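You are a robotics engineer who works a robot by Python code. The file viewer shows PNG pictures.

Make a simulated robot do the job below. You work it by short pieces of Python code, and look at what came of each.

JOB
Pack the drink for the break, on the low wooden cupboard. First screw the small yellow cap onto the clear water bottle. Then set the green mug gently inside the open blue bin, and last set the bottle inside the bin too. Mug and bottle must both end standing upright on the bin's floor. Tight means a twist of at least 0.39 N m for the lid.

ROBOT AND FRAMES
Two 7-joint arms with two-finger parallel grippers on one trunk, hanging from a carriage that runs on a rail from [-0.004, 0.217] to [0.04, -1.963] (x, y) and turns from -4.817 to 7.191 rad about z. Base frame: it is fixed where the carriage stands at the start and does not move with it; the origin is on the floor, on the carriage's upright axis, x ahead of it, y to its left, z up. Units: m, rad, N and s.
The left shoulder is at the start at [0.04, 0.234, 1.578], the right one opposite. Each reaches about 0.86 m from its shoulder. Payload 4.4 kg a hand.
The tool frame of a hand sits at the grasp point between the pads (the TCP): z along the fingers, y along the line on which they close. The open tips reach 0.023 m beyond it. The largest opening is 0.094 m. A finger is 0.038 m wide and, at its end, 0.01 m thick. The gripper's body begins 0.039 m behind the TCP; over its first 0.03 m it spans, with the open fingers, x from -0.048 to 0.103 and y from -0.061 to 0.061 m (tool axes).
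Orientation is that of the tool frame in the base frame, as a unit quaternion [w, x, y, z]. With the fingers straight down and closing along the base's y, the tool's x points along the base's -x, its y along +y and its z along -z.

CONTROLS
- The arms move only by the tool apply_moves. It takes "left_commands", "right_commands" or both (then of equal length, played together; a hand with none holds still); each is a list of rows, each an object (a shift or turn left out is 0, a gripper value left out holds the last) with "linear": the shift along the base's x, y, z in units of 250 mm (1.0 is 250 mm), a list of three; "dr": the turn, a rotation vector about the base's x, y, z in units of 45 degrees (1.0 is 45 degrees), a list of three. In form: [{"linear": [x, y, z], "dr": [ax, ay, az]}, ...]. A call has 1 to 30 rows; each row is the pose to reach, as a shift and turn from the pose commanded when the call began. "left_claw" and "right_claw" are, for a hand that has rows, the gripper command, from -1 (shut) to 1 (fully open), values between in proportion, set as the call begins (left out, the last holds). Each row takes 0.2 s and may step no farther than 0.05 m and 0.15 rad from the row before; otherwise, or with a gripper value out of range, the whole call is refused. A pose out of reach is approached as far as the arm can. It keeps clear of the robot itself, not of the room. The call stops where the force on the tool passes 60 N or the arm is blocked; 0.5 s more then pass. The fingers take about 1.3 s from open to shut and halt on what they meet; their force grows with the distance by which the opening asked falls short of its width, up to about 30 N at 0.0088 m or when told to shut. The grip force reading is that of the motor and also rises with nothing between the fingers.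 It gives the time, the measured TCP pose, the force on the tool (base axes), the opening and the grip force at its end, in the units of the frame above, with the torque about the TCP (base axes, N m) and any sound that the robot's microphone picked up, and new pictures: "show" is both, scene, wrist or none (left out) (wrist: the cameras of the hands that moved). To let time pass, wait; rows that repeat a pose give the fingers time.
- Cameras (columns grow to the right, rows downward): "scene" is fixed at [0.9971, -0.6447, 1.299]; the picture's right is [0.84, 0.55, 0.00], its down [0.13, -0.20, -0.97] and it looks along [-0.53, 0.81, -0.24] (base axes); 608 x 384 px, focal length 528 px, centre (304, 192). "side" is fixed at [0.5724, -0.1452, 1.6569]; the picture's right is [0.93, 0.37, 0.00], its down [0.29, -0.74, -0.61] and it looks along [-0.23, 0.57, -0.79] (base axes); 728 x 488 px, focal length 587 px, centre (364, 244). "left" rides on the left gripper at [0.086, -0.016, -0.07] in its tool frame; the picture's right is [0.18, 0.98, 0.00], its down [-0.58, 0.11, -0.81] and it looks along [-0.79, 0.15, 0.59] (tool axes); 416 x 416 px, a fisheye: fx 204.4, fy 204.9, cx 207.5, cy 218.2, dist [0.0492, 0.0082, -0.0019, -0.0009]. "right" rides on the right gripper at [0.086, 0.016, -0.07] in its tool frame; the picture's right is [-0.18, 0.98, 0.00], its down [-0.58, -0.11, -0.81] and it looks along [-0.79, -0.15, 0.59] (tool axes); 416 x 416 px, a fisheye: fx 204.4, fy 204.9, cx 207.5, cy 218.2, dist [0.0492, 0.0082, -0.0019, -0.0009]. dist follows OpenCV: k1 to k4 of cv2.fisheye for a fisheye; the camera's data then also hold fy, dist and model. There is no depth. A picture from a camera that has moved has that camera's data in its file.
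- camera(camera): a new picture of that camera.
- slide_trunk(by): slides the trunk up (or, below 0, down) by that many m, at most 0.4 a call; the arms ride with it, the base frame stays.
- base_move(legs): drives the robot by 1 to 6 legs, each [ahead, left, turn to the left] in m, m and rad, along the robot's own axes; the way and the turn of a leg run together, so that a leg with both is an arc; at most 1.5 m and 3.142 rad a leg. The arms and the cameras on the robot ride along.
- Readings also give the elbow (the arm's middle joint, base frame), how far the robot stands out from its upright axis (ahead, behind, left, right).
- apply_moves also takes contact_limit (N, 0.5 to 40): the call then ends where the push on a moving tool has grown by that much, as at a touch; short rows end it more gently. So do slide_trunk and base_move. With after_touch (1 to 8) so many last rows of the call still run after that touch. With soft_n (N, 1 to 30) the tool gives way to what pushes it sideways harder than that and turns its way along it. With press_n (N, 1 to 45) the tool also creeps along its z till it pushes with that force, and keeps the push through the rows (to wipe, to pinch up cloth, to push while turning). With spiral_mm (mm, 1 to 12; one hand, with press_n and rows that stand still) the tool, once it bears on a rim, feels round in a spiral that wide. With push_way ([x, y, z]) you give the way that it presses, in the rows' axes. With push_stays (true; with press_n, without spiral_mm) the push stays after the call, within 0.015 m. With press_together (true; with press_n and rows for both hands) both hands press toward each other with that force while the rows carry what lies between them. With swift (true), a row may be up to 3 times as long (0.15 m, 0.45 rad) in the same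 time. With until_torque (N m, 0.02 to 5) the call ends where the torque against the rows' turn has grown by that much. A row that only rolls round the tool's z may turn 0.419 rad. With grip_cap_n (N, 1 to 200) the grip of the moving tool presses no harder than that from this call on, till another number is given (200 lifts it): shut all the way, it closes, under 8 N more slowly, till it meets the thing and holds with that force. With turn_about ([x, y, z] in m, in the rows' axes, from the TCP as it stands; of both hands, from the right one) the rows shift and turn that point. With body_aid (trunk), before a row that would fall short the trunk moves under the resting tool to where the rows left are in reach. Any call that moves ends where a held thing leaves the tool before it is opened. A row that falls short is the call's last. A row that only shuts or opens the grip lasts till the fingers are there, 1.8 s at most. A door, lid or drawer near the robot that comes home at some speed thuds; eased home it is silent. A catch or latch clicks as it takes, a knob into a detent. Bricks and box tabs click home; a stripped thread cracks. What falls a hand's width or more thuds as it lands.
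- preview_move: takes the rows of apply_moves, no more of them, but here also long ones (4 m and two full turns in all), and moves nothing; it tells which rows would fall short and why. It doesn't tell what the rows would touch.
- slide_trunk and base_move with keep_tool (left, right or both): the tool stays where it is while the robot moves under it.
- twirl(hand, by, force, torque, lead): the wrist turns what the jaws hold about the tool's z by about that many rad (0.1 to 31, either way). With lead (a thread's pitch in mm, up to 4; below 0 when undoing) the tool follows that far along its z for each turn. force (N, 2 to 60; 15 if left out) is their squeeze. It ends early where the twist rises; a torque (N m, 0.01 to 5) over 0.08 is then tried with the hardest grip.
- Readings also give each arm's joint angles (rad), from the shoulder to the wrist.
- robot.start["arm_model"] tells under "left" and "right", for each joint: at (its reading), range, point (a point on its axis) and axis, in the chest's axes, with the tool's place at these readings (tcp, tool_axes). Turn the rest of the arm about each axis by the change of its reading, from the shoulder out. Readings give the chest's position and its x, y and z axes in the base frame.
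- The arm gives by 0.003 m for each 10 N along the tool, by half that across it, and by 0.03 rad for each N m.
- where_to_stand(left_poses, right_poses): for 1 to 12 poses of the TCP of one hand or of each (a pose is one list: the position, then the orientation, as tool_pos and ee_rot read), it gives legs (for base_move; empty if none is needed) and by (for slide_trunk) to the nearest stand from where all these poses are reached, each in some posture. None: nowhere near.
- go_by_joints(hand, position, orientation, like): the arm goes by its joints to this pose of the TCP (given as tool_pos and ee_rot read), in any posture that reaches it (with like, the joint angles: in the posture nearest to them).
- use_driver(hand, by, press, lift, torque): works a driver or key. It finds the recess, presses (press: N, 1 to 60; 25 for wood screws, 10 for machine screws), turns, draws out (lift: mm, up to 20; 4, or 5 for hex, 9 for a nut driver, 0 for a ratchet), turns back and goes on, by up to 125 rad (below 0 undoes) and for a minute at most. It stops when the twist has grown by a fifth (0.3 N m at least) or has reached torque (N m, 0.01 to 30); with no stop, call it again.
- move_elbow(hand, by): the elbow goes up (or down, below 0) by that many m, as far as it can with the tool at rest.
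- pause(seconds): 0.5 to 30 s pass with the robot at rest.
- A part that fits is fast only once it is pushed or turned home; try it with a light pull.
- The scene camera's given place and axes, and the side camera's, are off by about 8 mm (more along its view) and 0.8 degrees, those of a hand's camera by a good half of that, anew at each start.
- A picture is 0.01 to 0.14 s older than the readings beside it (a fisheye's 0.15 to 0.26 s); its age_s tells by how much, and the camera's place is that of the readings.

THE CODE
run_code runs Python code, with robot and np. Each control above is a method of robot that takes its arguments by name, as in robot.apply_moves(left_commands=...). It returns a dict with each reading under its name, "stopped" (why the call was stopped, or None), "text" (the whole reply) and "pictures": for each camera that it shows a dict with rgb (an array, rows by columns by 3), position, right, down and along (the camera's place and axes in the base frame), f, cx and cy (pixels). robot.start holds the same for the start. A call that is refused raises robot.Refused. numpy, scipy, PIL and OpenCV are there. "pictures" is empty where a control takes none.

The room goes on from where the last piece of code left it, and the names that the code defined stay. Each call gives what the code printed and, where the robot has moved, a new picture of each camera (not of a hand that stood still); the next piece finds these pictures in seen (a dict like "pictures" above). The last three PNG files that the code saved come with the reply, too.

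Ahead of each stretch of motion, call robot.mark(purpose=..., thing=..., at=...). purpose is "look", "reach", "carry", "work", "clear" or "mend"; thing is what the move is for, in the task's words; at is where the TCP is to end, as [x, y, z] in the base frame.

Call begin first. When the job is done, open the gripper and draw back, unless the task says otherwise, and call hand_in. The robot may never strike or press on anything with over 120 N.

Request:
begin()

```text
The code runs in /workdir/runs/start0.
time_s: 0.0
left_tool_pos: [0.3115, 0.3621, 1.1602]
left_ee_rot: [0.0, 0.0, 1.0, 0.0]
left_force: [-0.8, -0.2, -0.3]
left_torque: [-0.01, 0.05, -0.02]
left_finger_gap: 0.0939
left_grip_force: 0.1
left_joint angles: [-0.229, 0.59, 0.009, 2.135, 0.595, -1.82, 0.305]
left_elbow: [0.0014, 0.4409, 1.2662]
right_tool_pos: [0.4477, 0.0325, 1.2166]
right_ee_rot: [0.0, 0.0, 1.0, 0.0]
right_force: [0.5, 0.5, -0.2]
right_torque: [0.0, -0.03, -0.03]
right_finger_gap: 0.0939
right_grip_force: 0.0
right_joint angles: [0.942, 0.201, -1.349, 1.634, -2.183, 1.67, -1.81]
right_elbow: [0.3447, -0.2765, 1.3646]
trunk travel left (down, up): [-0.715, 0.055]
robot x, y, heading: [0.0014, -0.0001, 0.001]
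stands out: [0.496, 0.094, 0.52, 0.344]
chest position: [-0.0007, -0.0001, 1.5762]
chest axes: [[1.0, 0.0, 0.0], [0.0, 1.0, 0.0], [0.0, 0.0, 1.0]]
at 0 s; pictures: scene, right, left, side
```

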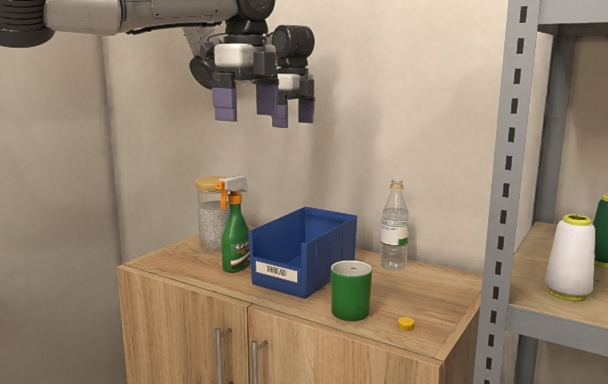

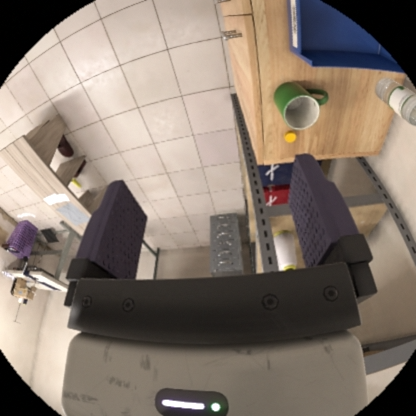

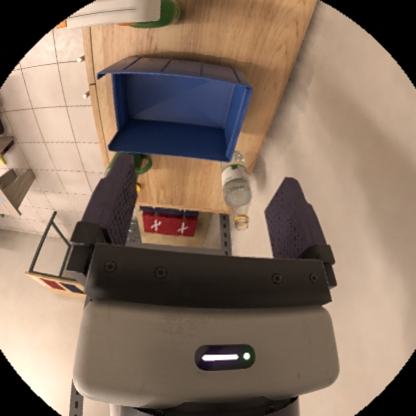

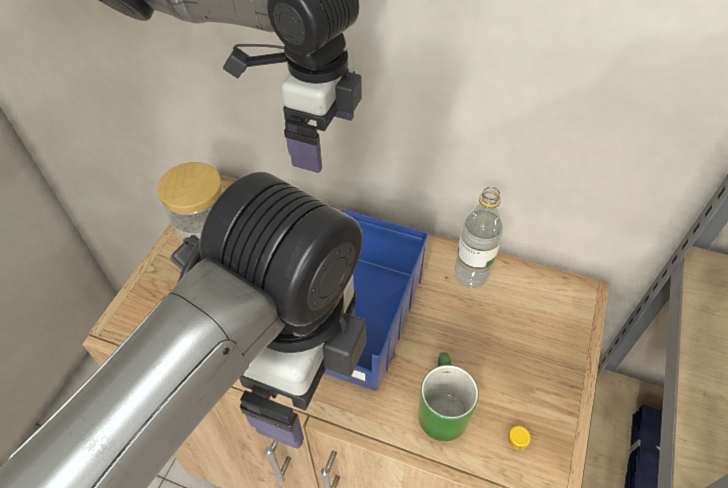

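```python
import cv2, json
from PIL import Image
s=robot.start
print(s.keys())
for k,v in s['pictures'].items():
    print(k,{a:(b if a!='rgb' else b.shape) for a,b in v.items()})
print(s['arm_model'])
def save(p,name,scale=2,box=None):
    im=p['rgb'] if isinstance(p,dict) else p
    if box: im=im[box[1]:box[3],box[0]:box[2]]
    Image.fromarray(cv2.resize(np.ascontiguousarray(im),None,fx=scale,fy=scale,interpolation=cv2.INTER_CUBIC)).save(name)
save(s['pictures']['scene'],'a.png',4,(180,160,500,350))
save(s['pictures']['side'],'b.png',4,(320,170,630,470))
print([x for x in dir(robot) if not x.startswith('_')])
```

```text
dict_keys(['stopped', 'text', 'time_s', 'left_tool_pos', 'left_ee_rot', 'left_force', 'left_torque', 'left_finger_gap', 'left_grip_force', 'left_joint angles', 'left_elbow', 'right_tool_pos', 'right_ee_rot', 'right_force', 'right_torque', 'right_finger_gap', 'right_grip_force', 'right_joint angles', 'right_elbow', 'trunk travel left (down, up)', 'robot x, y, heading', 'stands out', 'chest position', 'chest axes', 'pictures', 'arm_model'])
scene {'position': array([ 0.9971, -0.6447,  1.299 ]), 'right': array([0.837 , 0.5471, 0.    ]), 'down': array([ 0.1311, -0.2006, -0.9708]), 'along': array([-0.5312,  0.8126, -0.2397]), 'f': 527.5, 'cx': 304.0, 'cy': 192.0, 'age_s': 0.129, 'rgb': (384, 608, 3)}
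right {'position': array([0.3621, 0.0488, 1.2861]), 'right': array([0.1862, 0.9825, 0.    ]), 'down': array([ 0.5812, -0.1102,  0.8062]), 'along': array([ 0.7921, -0.1501, -0.5916]), 'f': 204.4, 'cx': 207.5, 'cy': 218.2, 'fy': 204.9, 'dist': array([ 0.0492,  0.0082, -0.0019, -0.0009]), 'model': 'fisheye', 'age_s': 0.174, 'rgb': (416, 416, 3)}
left {'position': array([0.2264, 0.347 , 1.2304]), 'right': array([-1.845e-01,  9.829e-01,  7.000e-04]), 'down': array([0.5828, 0.1089, 0.8053]), 'along': array([ 0.7914,  0.1489, -0.5928]), 'f': 204.4, 'cx': 207.5, 'cy': 218.2, 'fy': 204.9, 'dist': array([ 0.0492,  0.0082, -0.0019, -0.0009]), 'model': 'fisheye', 'age_s': 0.188, 'rgb': (416, 416, 3)}
side {'position': array([ 0.5724, -0.1452,  1.6569]), 'right': array([0.9287, 0.3708, 0.    ]), 'down': array([ 0.2938, -0.7357, -0.6102]), 'along': array([-0.2263,  0.5667, -0.7922]), 'f': 586.6, 'cx': 364.0, 'cy': 244.0, 'age_s': 0.126, 'rgb': (488, 728, 3)}
{'left': {'at': [-0.22794, 0.58922, 0.0082, 2.13489, 0.59498, -1.81968, 0.30561], 'range': [[-1.15192, 2.96706], [-0.40143, 2.56563], [-2.56563, 2.56563], [0.03491, 2.51327], [-2.86234, 2.86234], [-2.00713, 2.00713], [-3.00197, 3.00197]], 'point': [[0.04, 0.1614, 0.0], [0.04, 0.2344, 0.0], [0.0189, 0.2968, -0.091], [0.0002, 0.4427, -0.3102], [0.1078, 0.4271, -0.3097], [0.3124, 0.3626, -0.2553], [0.3124, 0.3626, -0.3103]], 'axis': [[0.0, -1.0, 0.0], [0.9741, 0.0, -0.2259], [0.1878, -0.5557, 0.8099], [-0.1176, -0.8314, -0.5431], [-0.9245, 0.2914, -0.2459], [-0.3007, -0.9537, 0.0002], [0.0005, 0.0001, 1.0]], 'slides': [False, False, False, False, False, False, False], 'tcp': [0.3123, 0.3626, -0.4173], 'tool_axes': [[-1.0, -0.0002, 0.0005], [-0.0002, 1.0, -0.0001], [-0.0005, -0.0001, -1.0]]}, 'right': {'at': [0.94178, 0.19984, -1.34966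, 1.6338, -2.18271, 1.67063, -1.80938], 'range': [[-1.15192, 2.96706], [-0.40143, 2.56563], [-2.56563, 2.56563], [0.03491, 2.51327], [-2.86234, 2.86234], [-2.00713, 2.00713], [-3.00197, 3.00197]], 'point': [[0.04, -0.1614, 0.0], [0.04, -0.2343, 0.0], [0.129, -0.2567, -0.0648], [0.3457, -0.2788, -0.2139], [0.3955, -0.1824, -0.2214], [0.4476, 0.0316, -0.1994], [0.4476, 0.0316, -0.2544]], 'axis': [[0.0, -1.0, 0.0], [-0.5883, 0.0, -0.8086], [0.7925, -0.1985, -0.5766], [0.5388, -0.215, 0.8145], [0.2352, 0.9668, 0.0996], [-0.9717, 0.2363, -0.0001], [0.0001, -0.0001, -1.0]], 'slides': [False, False, False, False, False, False, False], 'tcp': [0.4476, 0.0316, -0.3614], 'tool_axes': [[-1.0, 0.0001, -0.0001], [0.0001, 1.0, -0.0001], [0.0001, -0.0001, -1.0]]}}
['Refused', 'start']
at 0 s; pictures: a.png, b.png
```

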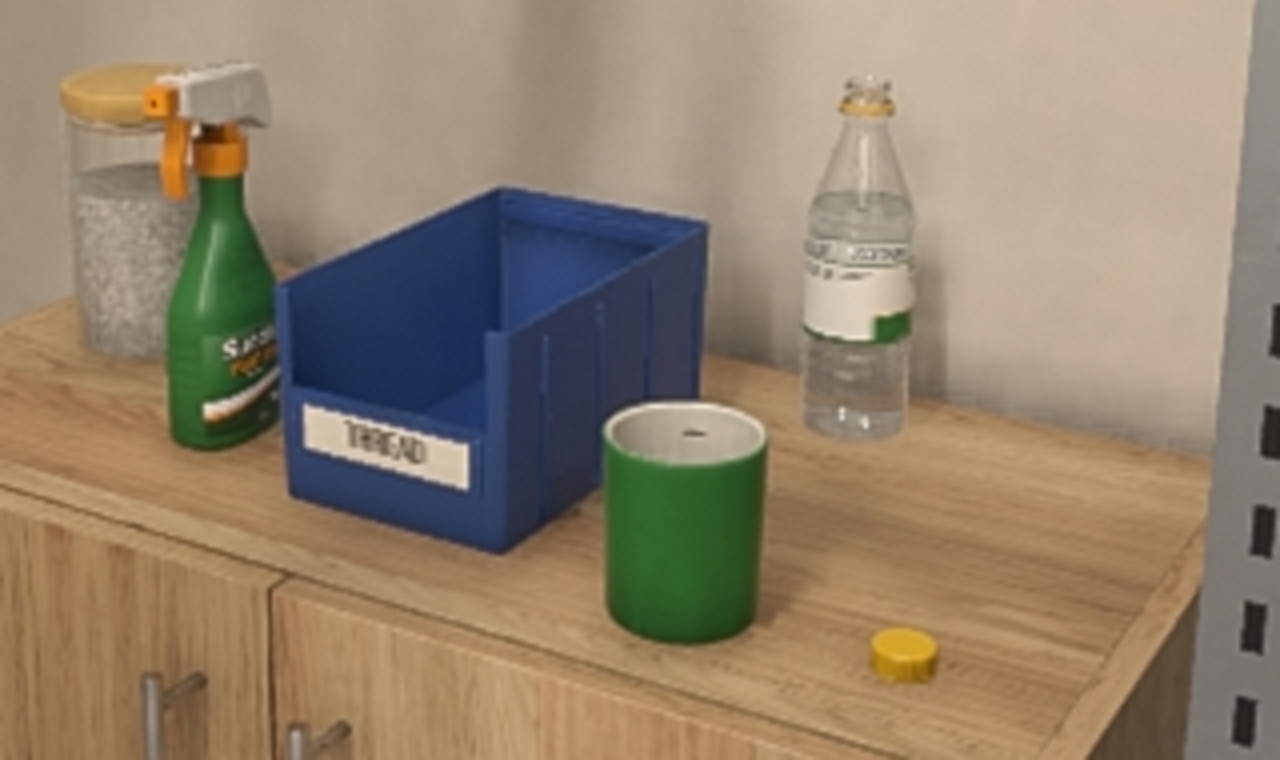

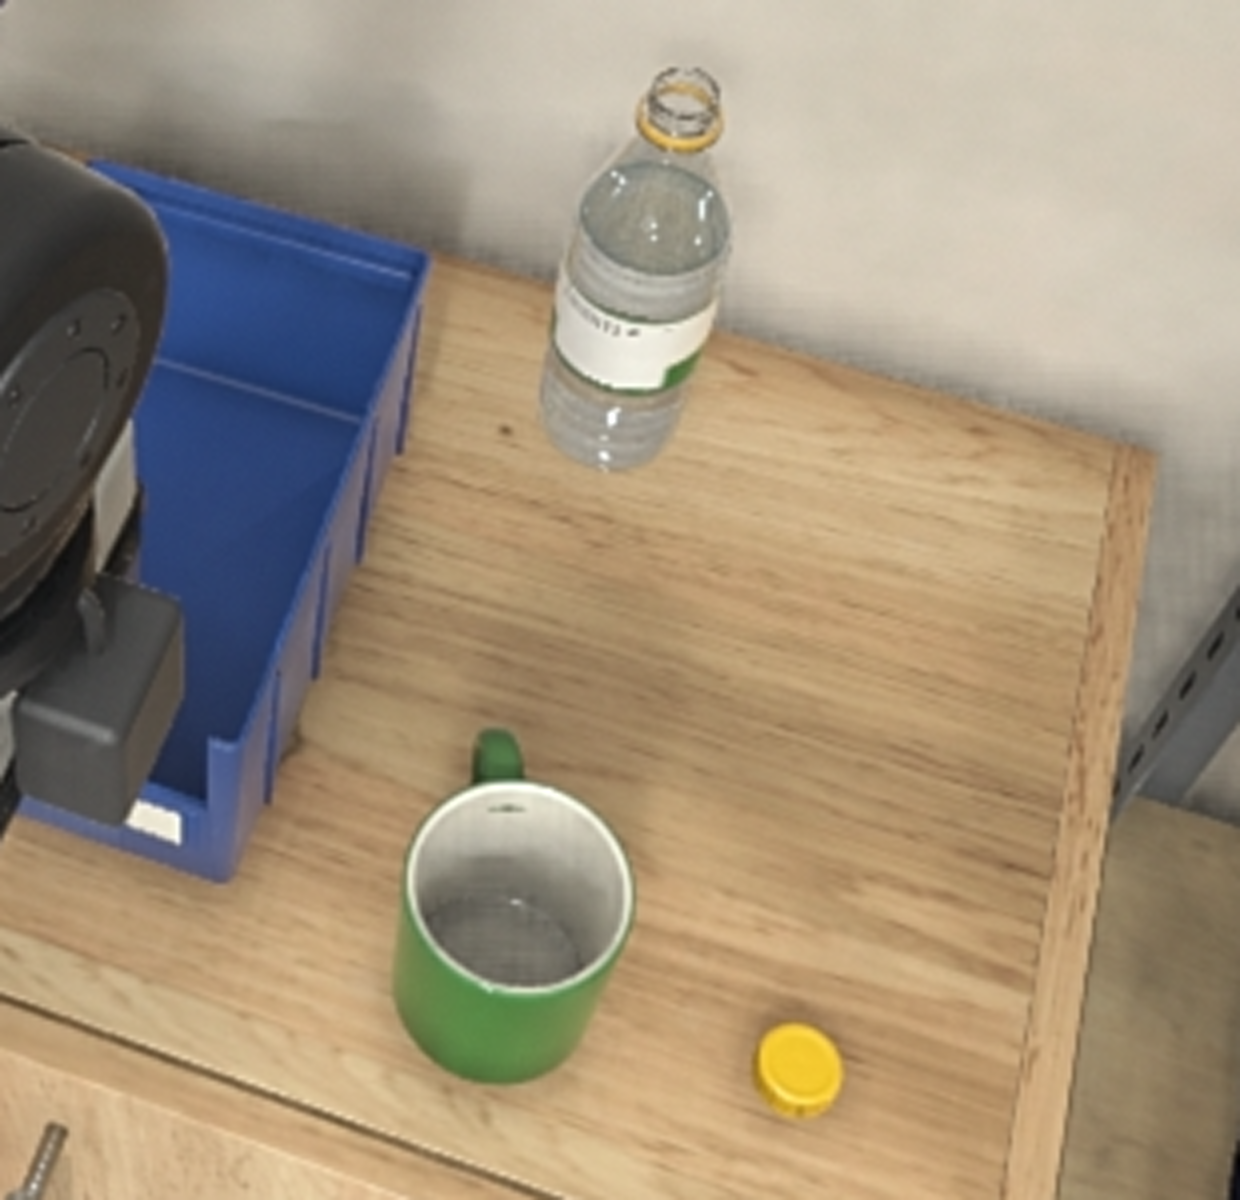

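```python
from scipy.spatial.transform import Rotation as Rot
from scipy.optimize import least_squares
np.set_printoptions(precision=4,suppress=True,linewidth=150)
def axes(p): 
    R=np.array([p['right'],p['down'],p['along']]).T
    u,_,vt=np.linalg.svd(R); return u@vt
def ray(p,u,v):
    if p.get('model')=='fisheye':
        x=(u-p['cx'])/p['f']; y=(v-p['cy'])/p['fy']; rd=np.hypot(x,y); k=p['dist']; th=rd
        for i in range(30):
            th=th-(th*(1+k[0]*th**2+k[1]*th**4+k[2]*th**6+k[3]*th**8)-rd)/(1+3*k[0]*th**2+5*k[1]*th**4+7*k[2]*th**6+9*k[3]*th**8)
        d=np.array([x/max(rd,1e-9)*np.sin(th),y/max(rd,1e-9)*np.sin(th),np.cos(th)])
    else:
        d=np.array([(u-p['cx'])/p['f'],(v-p['cy'])/p['f'],1.0]); d/=np.linalg.norm(d)
    return np.array(p['position']),axes(p)@d
def proj(p,X):
    X=np.asarray(X,float); c=(X-p['position'])@axes(p)
    if p.get('model')=='fisheye':
        r=np.hypot(c[...,0],c[...,1]); th=np.arctan2(r,c[...,2]); k=p['dist']
        rd=th*(1+k[0]*th**2+k[1]*th**4+k[2]*th**6+k[3]*th**8)
        return np.stack([p['cx']+p['f']*rd*c[...,0]/r,p['cy']+p['fy']*rd*c[...,1]/r],-1)
    return np.stack([p['cx']+p['f']*c[...,0]/c[...,2],p['cy']+p['f']*c[...,1]/c[...,2]],-1)
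def tri(obs):
    A=np.zeros((3,3));b=np.zeros(3);rs=[ray(*o) for o in obs]
    for o,d in rs:
        M=np.eye(3)-np.outer(d,d);A+=M;b+=M@o
    X=np.linalg.solve(A,b)
    return X,[round(float(np.linalg.norm(np.cross(X-o,d))),4) for o,d in rs]
def onz(p,u,v,z):
    o,d=ray(p,u,v); return o+d*(z-o[2])/d[2]
P0=s['pictures']; SC,SD,L0,R0=P0['scene'],P0['side'],P0['left'],P0['right']
sc=lambda x,y:(SC,180+x/4-.5,160+y/4-.5)
sd=lambda x,y:(SD,320+x/4-.5,170+y/4-.5)
pts={'cap top':[sc(903,644),sd(799,1061)],'mug rim':[sc(685,431),sd(519,886)],'neck top':[sc(868,83),sd(685,94)],'ring':[sc(866,108),sd(680,119)],
'bin far right top':[sc(707,222),sd(429,255)],'bin near right bottom':[sc(501,553),sd(226,882)],'bin near right top':[sc(504,336),sd(230,742)],'bottle base':[sc(855,419),sd(607,412)]}
for k,v in pts.items(): 
    X,e=tri(v); print(k,X,e,proj(R0,X),proj(L0,X))
print('corner',tri([(SC,117,266),(SD,83,343)]))
save(R0,'a.png',5,(210,0,416,200)); save(L0,'b.png',5,(70,30,290,250)); save(SC,'c.png',2)
```

```text
cap top [0.6666 0.2078 0.8327] [0.0017, 0.0017] [289.2222 138.9242] [131.8101 190.7873]
mug rim [0.5572 0.1945 0.9186] [0.0017, 0.0017] [298.9172 116.594 ] [112.7092 184.4855]
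neck top [0.5304 0.4524 1.0364] [0.0012, 0.0012] [438.1732 138.255 ] [233.4306 235.9769]
ring [0.5302 0.4532 1.0218] [0.0005, 0.0005] [433.7378 133.6018] [233.3112 229.2841]
bin far right top [0.4521 0.4139 0.9515] [0.001, 0.001] [411.3907  77.9525] [221.1021 169.4161]
bin near right bottom [0.4524 0.1965 0.8278] [0.0028, 0.0028] [287.1507  53.8577] [120.5155 122.2504]
bin near right top [0.4537 0.195  0.9462] [0.0016, 0.0016] [308.7312  68.5176] [100.068  154.6695]
bottle base [0.5303 0.4567 0.8312] [0.0004, 0.0004] [382.3395  90.8528] [228.3432 164.4547]
corner (array([-0.0072,  0.0955,  0.8294]), [0.0063, 0.0063])
at 0 s; pictures: a.png, b.png, c.png
```

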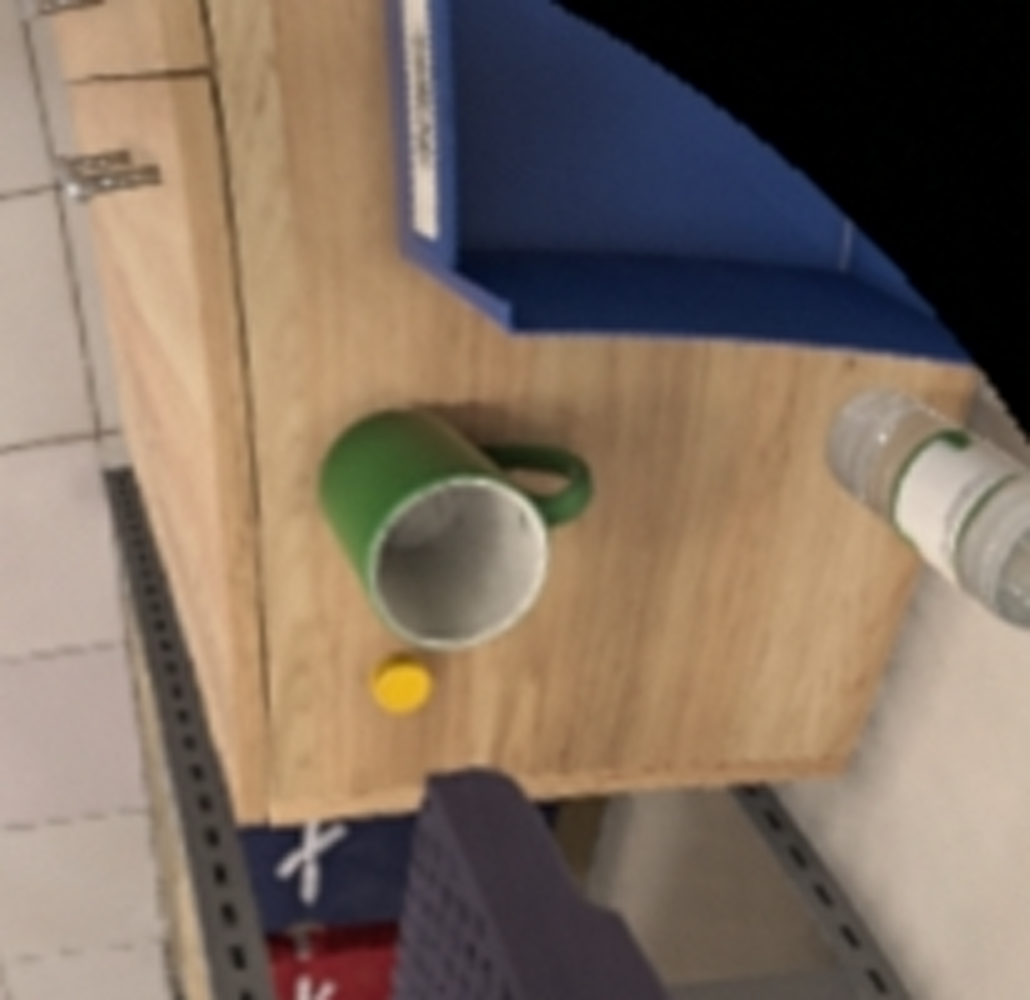

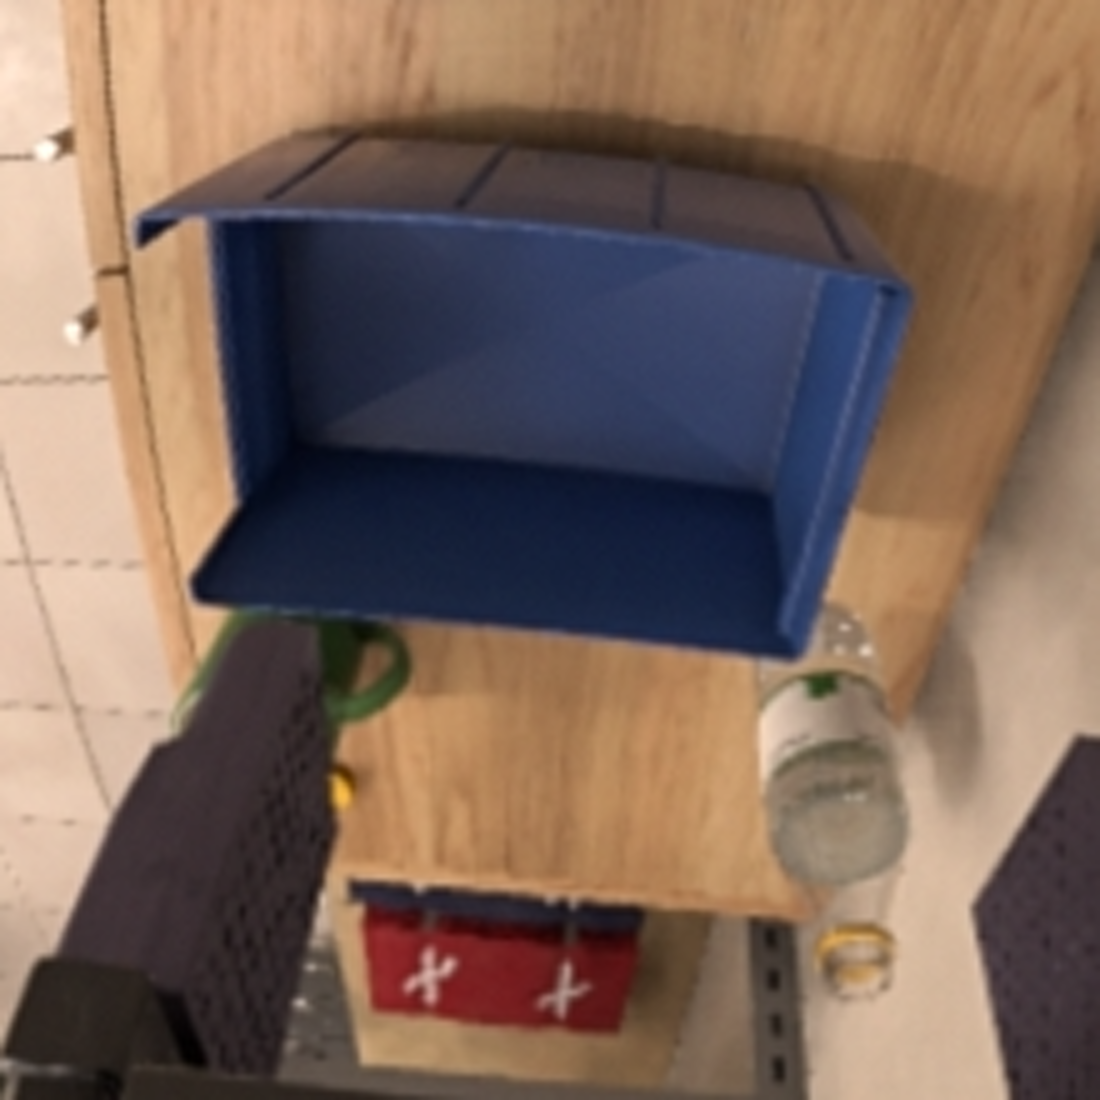

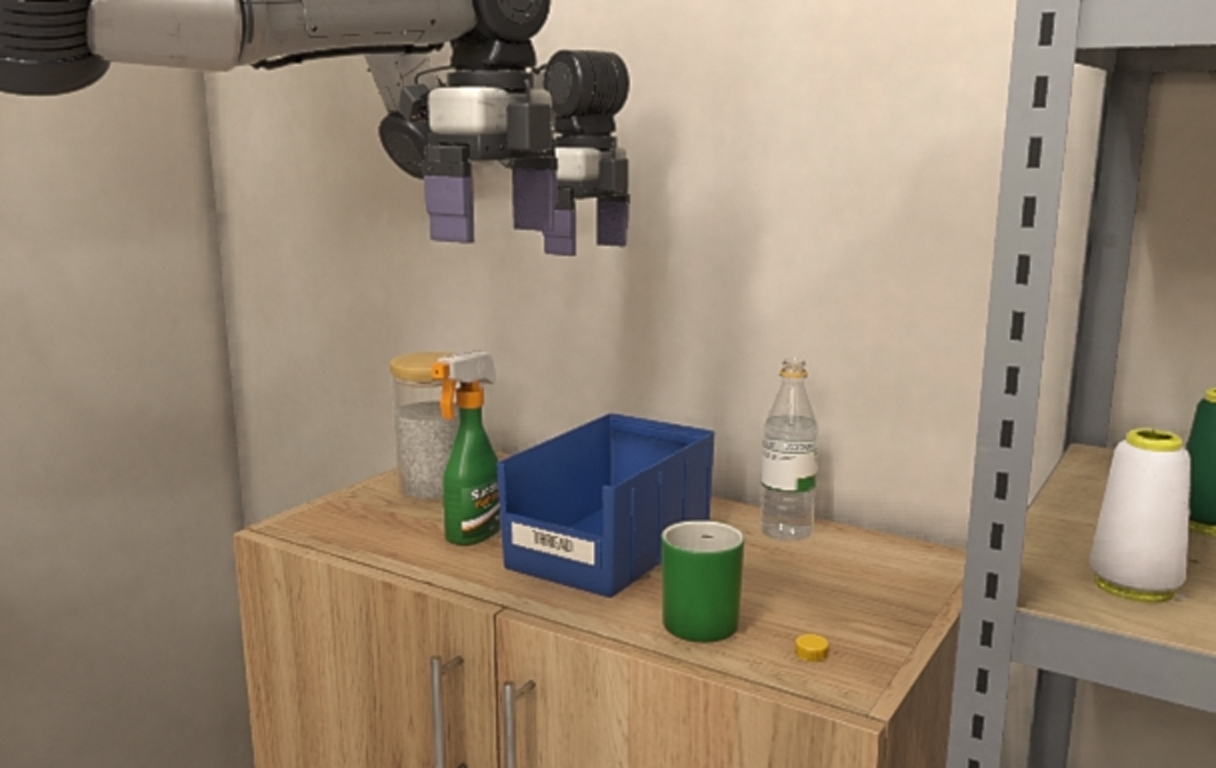

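```python
def avg(cam,n=6):
    ps=[]
    for i in range(n):
        r=robot.camera(camera=cam); ps.append(r['pictures'][cam])
    p=dict(ps[-1]); p['rgb']=np.clip(np.mean([q['rgb'].astype(float) for q in ps],0)+.5,0,255).astype(np.uint8); return p
SC=avg('scene');SD=avg('side');L0=avg('left');R0=avg('right')
print(L0['position'],R0['position'])
save(SC,'a.png',8,(180,0,330,140)); save(SD,'b.png',6,(210,0,380,180)); save(SD,'c.png',4,(150,160,400,460))
```

```text
[0.2264 0.347  1.2304] [0.3621 0.0488 1.2861]
at 0 s; pictures: a.png, b.png, c.png
```

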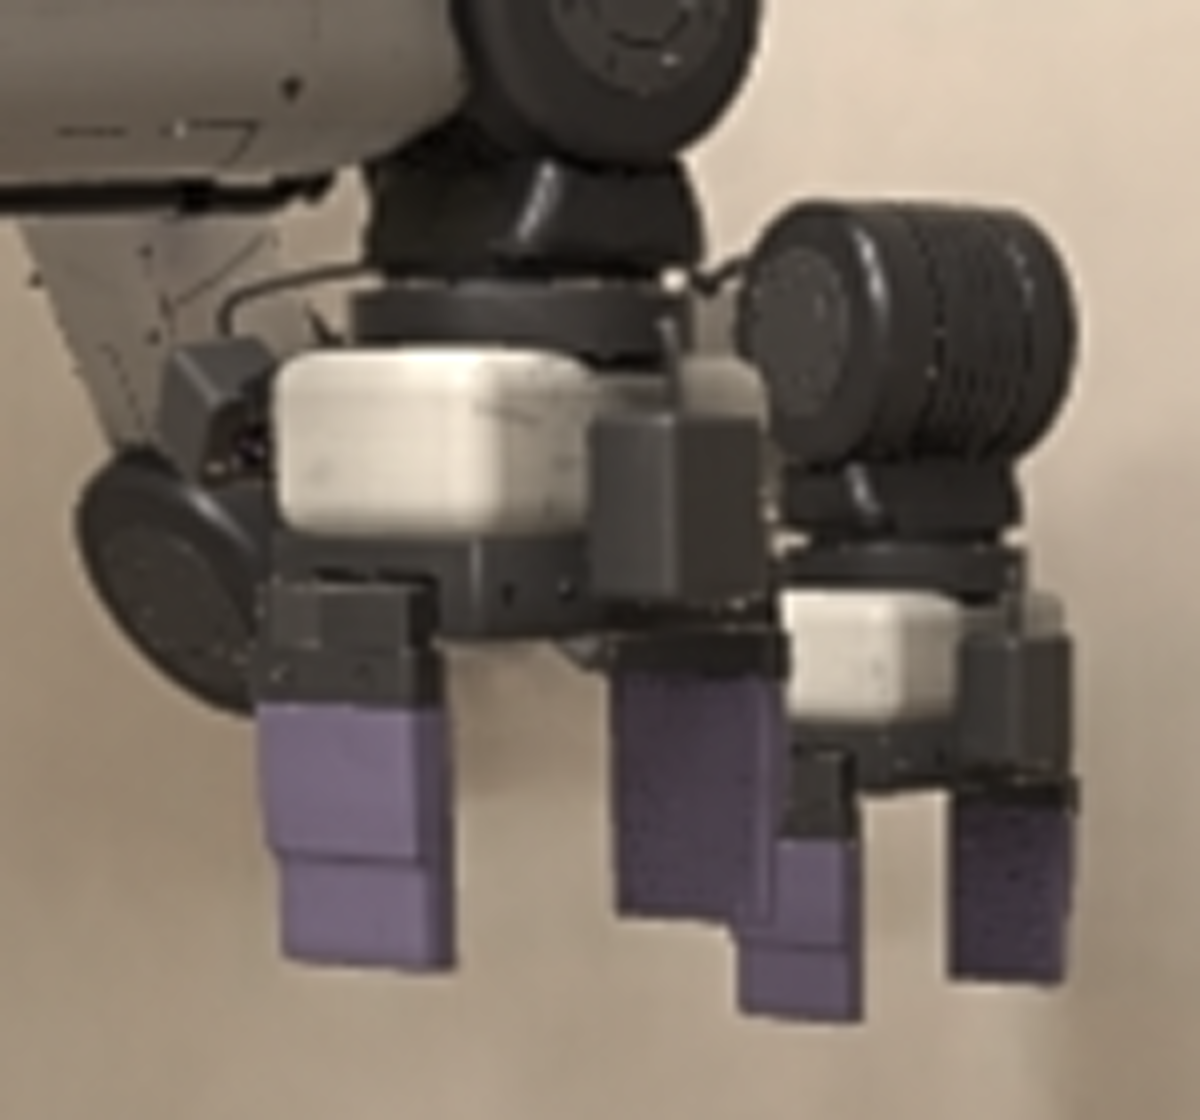

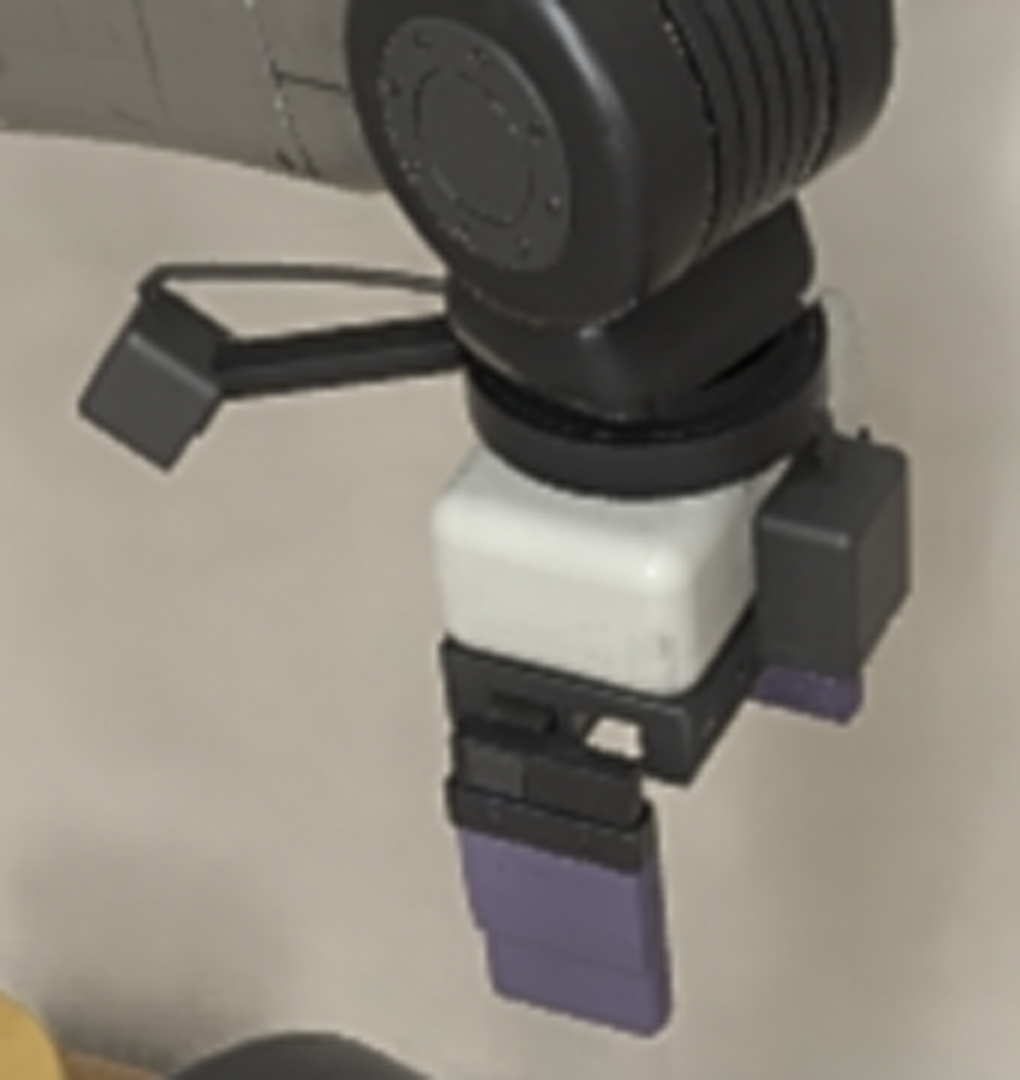

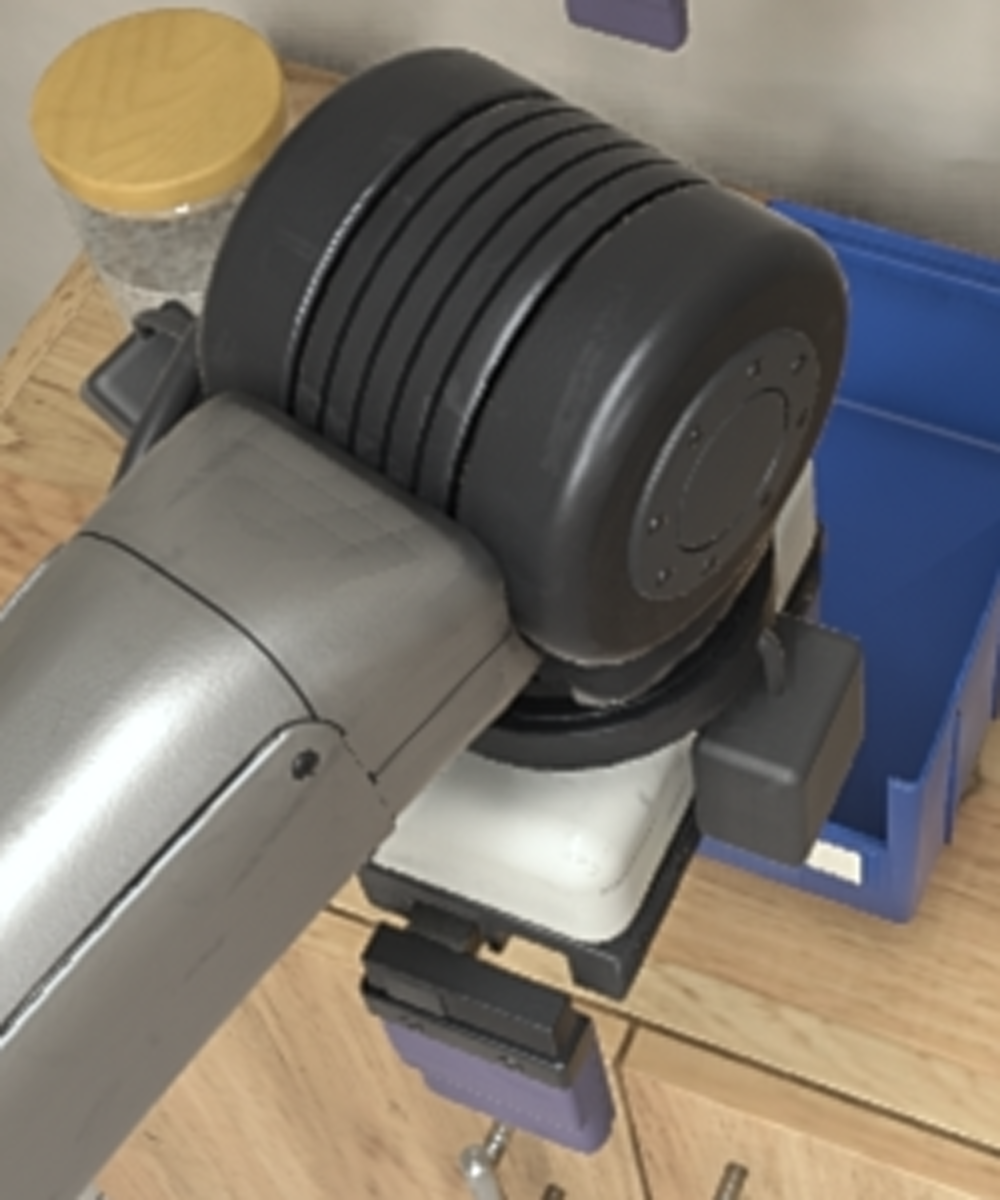

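```python
save(L0,'a.png',4,(60,130,350,290)); save(R0,'b.png',4,(60,130,390,290)); save(SD,'c.png',2)
```

```text
at 0 s; pictures: a.png, b.png, c.png
```

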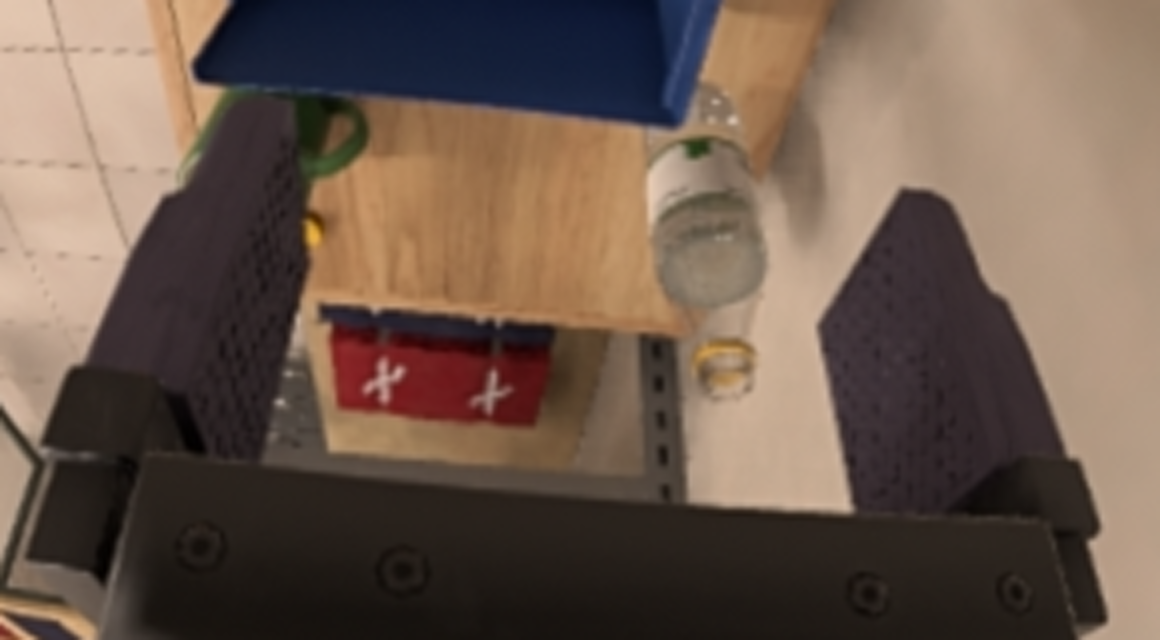

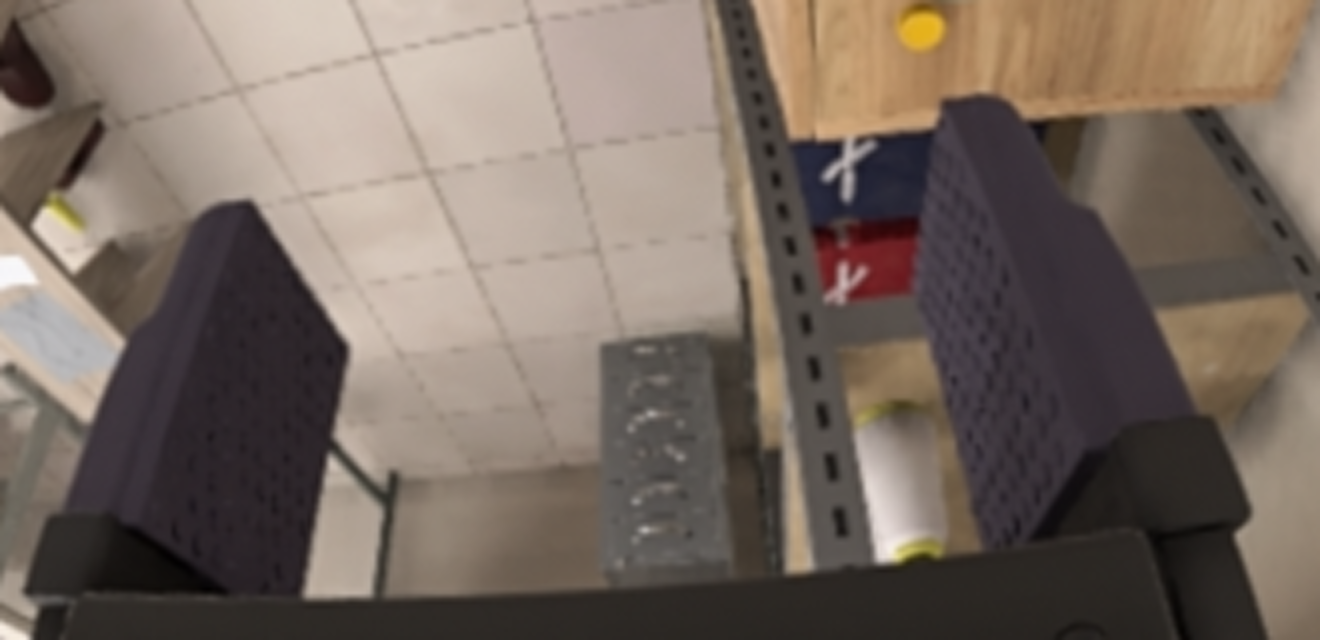

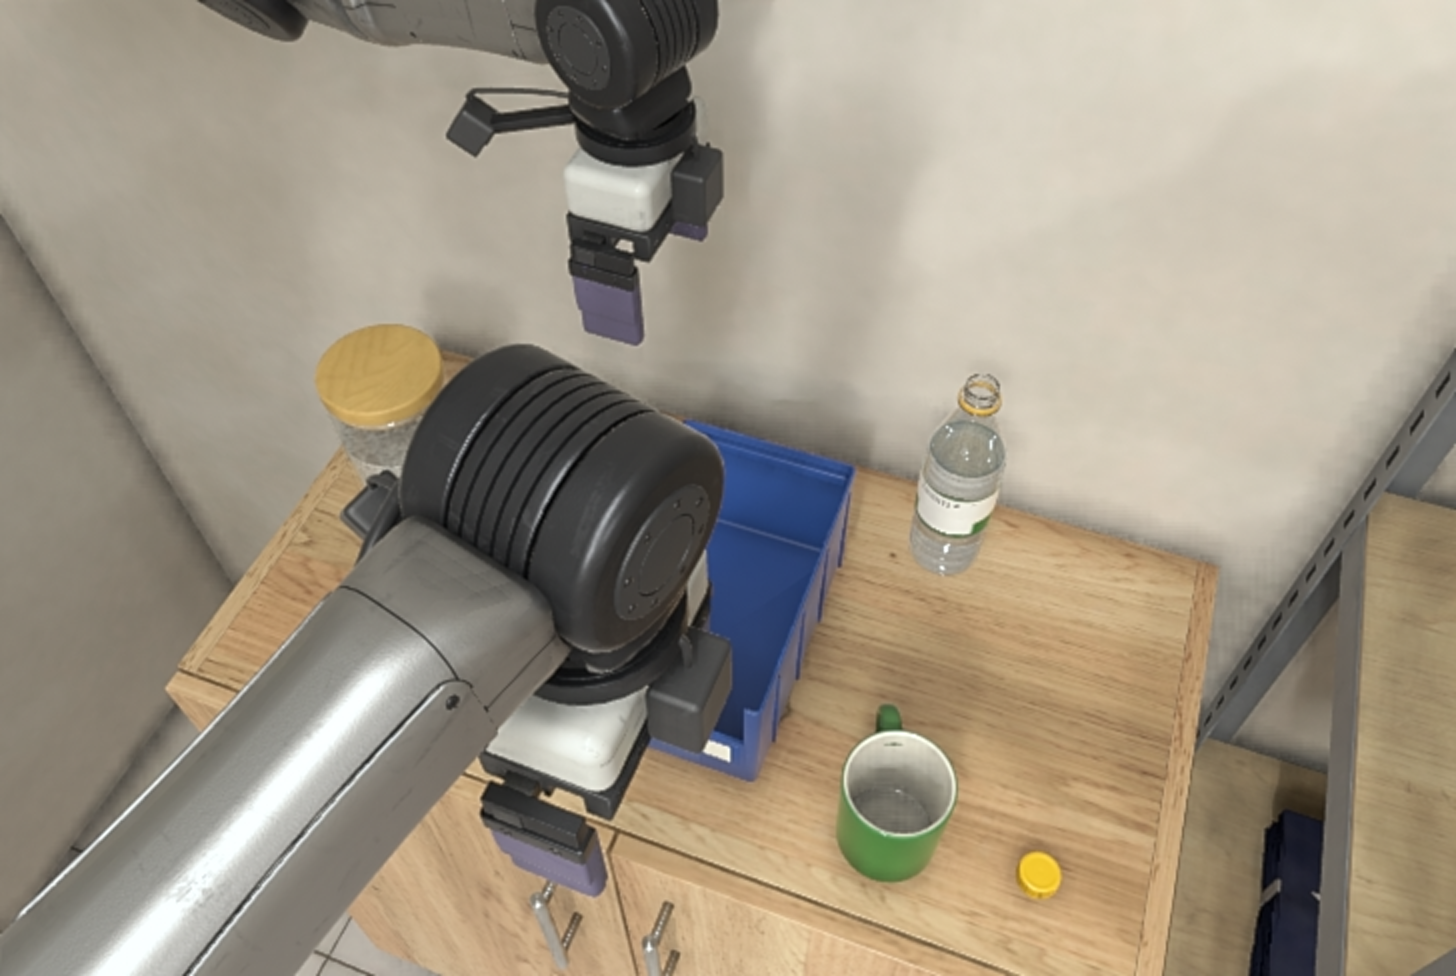

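```python
def Rq(q): return Rot.from_quat([q[1],q[2],q[3],q[0]]).as_matrix()
def qR(R):
    q=Rot.from_matrix(R).as_quat(); return [float(q[3]),float(q[0]),float(q[1]),float(q[2])]
def pose(r,h): return np.array(r[h+'_tool_pos'],float),Rq(r[h+'_ee_rot'])
CAMS=['scene','side','left','right']
CAL={c:np.zeros(6) for c in CAMS}
def fix(p,c,cal=None):
    e=(cal or CAL)[c]; A=axes(p); q=dict(p)
    q['position']=np.array(p['position'])+A@e[:3]; B=A@Rot.from_rotvec(e[3:]).as_matrix()
    q['right'],q['down'],q['along']=B.T; return q
OBS=[] # (cam, pic, name or (pose, tool point), u, v, sigma)
def add(c,p,x0,y0,sc_,items,sig=0.7):
    for n,(x,y) in items: OBS.append((c,p,n,x0+x/sc_-.5,y0+y/sc_-.5,sig))
PL=pose(s,'left');PR=pose(s,'right')
def tip(P,sx,sy,outer=False,gap=0.0939): return (P,sx,sy,outer,gap)
add('scene',SC,180,0,8,[(tip(PR,1,-1,1),(285,959)),(tip(PR,-1,-1,1),(432,969)),(tip(PR,-1,-1),(457,967)),(tip(PR,1,1),(619,914)),
 (tip(PL,1,-1,1),(740,1013)),(tip(PL,-1,-1,1),(846,1022)),(tip(PL,-1,-1),(863,1020)),(tip(PL,1,1),(949,977)),(tip(PL,-1,1,1),(1064,982))])
add('side',SD,210,0,6,[(tip(PL,1,-1,1),(495,993)),(tip(PL,-1,-1,1),(655,1038)),(tip(PL,-1,-1),(672,1015)),(tip(PL,-1,1),(848,724))],1)
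add('side',SD,150,160,4,[(tip(PR,1,-1,1),(425,1086)),(tip(PR,-1,-1,1),(595,1154)),(tip(PR,-1,-1),(613,1125))],1)
add('left',L0,60,130,4,[(tip(PL,1,-1),(295,96)),(tip(PL,-1,-1),(310,262)),(tip(PL,1,1),(901,187)),(tip(PL,-1,1),(818,326))],1)
add('right',R0,60,130,4,[(tip(PR,1,-1),(250,199)),(tip(PR,-1,-1),(349,350)),(tip(PR,1,1),(944,101)),(tip(PR,-1,1),(913,285))],1)
add('scene',SC,180,160,4,[('cap',(903,644)),('mug',(685,431)),('neck',(868,83)),('ring',(866,108)),('bFRt',(707,222)),('bNRb',(501,553)),('bNRt',(504,336)),('bFLt',(501,186)),('bNLt',(277,285)),('door',(274,587))])
add('side',SD,320,170,4,[('cap',(799,1061)),('mug',(519,886)),('neck',(685,94)),('ring',(680,119)),('bFRt',(429,255)),('bNRb',(226,882)),('bNRt',(230,742)),('knot',(505,430)),('tFR',(1158,455))])
add('side',SD,150,160,4,[('door',(621,1059))])
add('right',R0,210,0,5,[('cap',(404,687)),('mug',(459,562)),('bNRb',(402,254)),('bNRt',(511,334)),('knot',(849,366)),('tFR',(843,773)),('tNR',(240,825)),('door',(166,73))])
add('left',L0,70,30,5,[('ring',(856,957)),('neck',(857,975)),('bFRt',(803,660)),('bNRt',(192,602)),('bFLt',(912,286)),('bNLt',(137,212)),('door',(100,271))])
add('scene',SC,0,0,2,[('tNR',(880,733)),('tNL',(235,534))],1)
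add('side',SD,0,0,2,[('tNL',(166,688))],1)
PTS={}
def bundle(show=True):
    global CAL,TIPG
    names=sorted({o[2] for o in OBS if isinstance(o[2],str)})
    for n in names:
        if n not in PTS: PTS[n]=tri([(fix(o[1],o[0]),o[3],o[4]) for o in OBS if isinstance(o[2],str) and o[2]==n])[0]
    x0=np.concatenate([CAL[c] for c in CAMS]+[[0.017,0.023,0.009]]+[PTS[n] for n in names])
    def res(x,raw=False):
        cal={c:x[6*i:6*i+6] for i,c in enumerate(CAMS)}; w,l,t=x[24:27]; pt={n:x[27+3*i:30+3*i] for i,n in enumerate(names)}
        out=[];cache={}
        for c,p,n,u,v,sg in OBS:
            if id(p) not in cache: cache[id(p)]=fix(p,c,cal)
            if isinstance(n,str): X=pt[n]
            else:
                (pp,RR),sx,sy,ou,gap=n; X=pp+RR@np.array([sx*w,sy*(gap/2+t*ou),l])
            out.append((proj(cache[id(p)],X)-[u,v])/(1 if raw else sg))
        if raw: return out
        for c in CAMS:
            k=1 if c in('scene','side') else .55
            out.append(cal[c]/(k*np.array([.005,.005,.008,.009,.009,.009])))
        out.append([(w-.018)/.003,(l-.023)/.0005,(t-.01)/.002])
        return np.concatenate(out)
    r=least_squares(res,x0,loss='soft_l1',f_scale=2.,x_scale=.01); x=r.x
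    cov=np.linalg.inv(r.jac.T@r.jac); sd_=np.sqrt(np.diag(cov))
    CAL={c:x[6*i:6*i+6] for i,c in enumerate(CAMS)}; TIPG=x[24:27]
    for i,n in enumerate(names):
        PTS[n]=x[27+3*i:30+3*i]
        if show: print(n,PTS[n],sd_[27+3*i:30+3*i])
    print(CAL,TIPG)
    rr=res(x,True); print('rms',np.sqrt(np.mean(np.square(rr))))
    for o,e in zip(OBS,rr):
        if np.linalg.norm(e)>1.5: print(o[0],o[2] if isinstance(o[2],str) else o[2][1:],e)
bundle()
```

```text
bFLt [0.302  0.4266 0.9248] [0.0013 0.0015 0.0023]
bFRt [0.4465 0.4309 0.9251] [0.0012 0.0016 0.0019]
bNLt [0.3078 0.198  0.9254] [0.0014 0.0015 0.0019]
bNRb [0.449  0.2045 0.8039] [0.0015 0.0017 0.0027]
bNRt [0.4516 0.2013 0.9274] [0.0012 0.0012 0.0018]
cap [0.6677 0.2126 0.8136] [0.0019 0.0018 0.0026]
door [0.3691 0.1161 0.7991] [0.0014 0.0014 0.0023]
knot [0.4882 0.4399 0.811 ] [0.0017 0.0052 0.007 ]
mug [0.5557 0.2019 0.897 ] [0.0014 0.0015 0.0022]
neck [0.5261 0.4696 1.0116] [0.0012 0.0017 0.0018]
ring [0.5268 0.4693 0.9991] [0.0012 0.0017 0.0018]
tFR [0.7557 0.5411 0.7993] [0.003  0.0056 0.0067]
tNL [-0.0262  0.1044  0.7983] [0.0042 0.0029 0.0046]
tNR [0.7645 0.124  0.7994] [0.0026 0.0025 0.0029]
{'scene': array([ 0.0046,  0.0054,  0.0081, -0.0125, -0.0013, -0.0036]), 'side': array([ 0.0006, -0.0016,  0.0003, -0.0046, -0.0038,  0.0023]), 'left': array([-0.0011, -0.0022, -0.0062, -0.0001,  0.0015, -0.0004]), 'right': array([-0.0015, -0.0062,  0.0088,  0.002 ,  0.0016, -0.0013])} [0.0182 0.0228 0.0084]
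rms 0.41708062824223935
side (-1, -1, False, 0.0939) [-0.3564 -1.958 ]
at 0 s; pictures: none, as the robot has not moved
```

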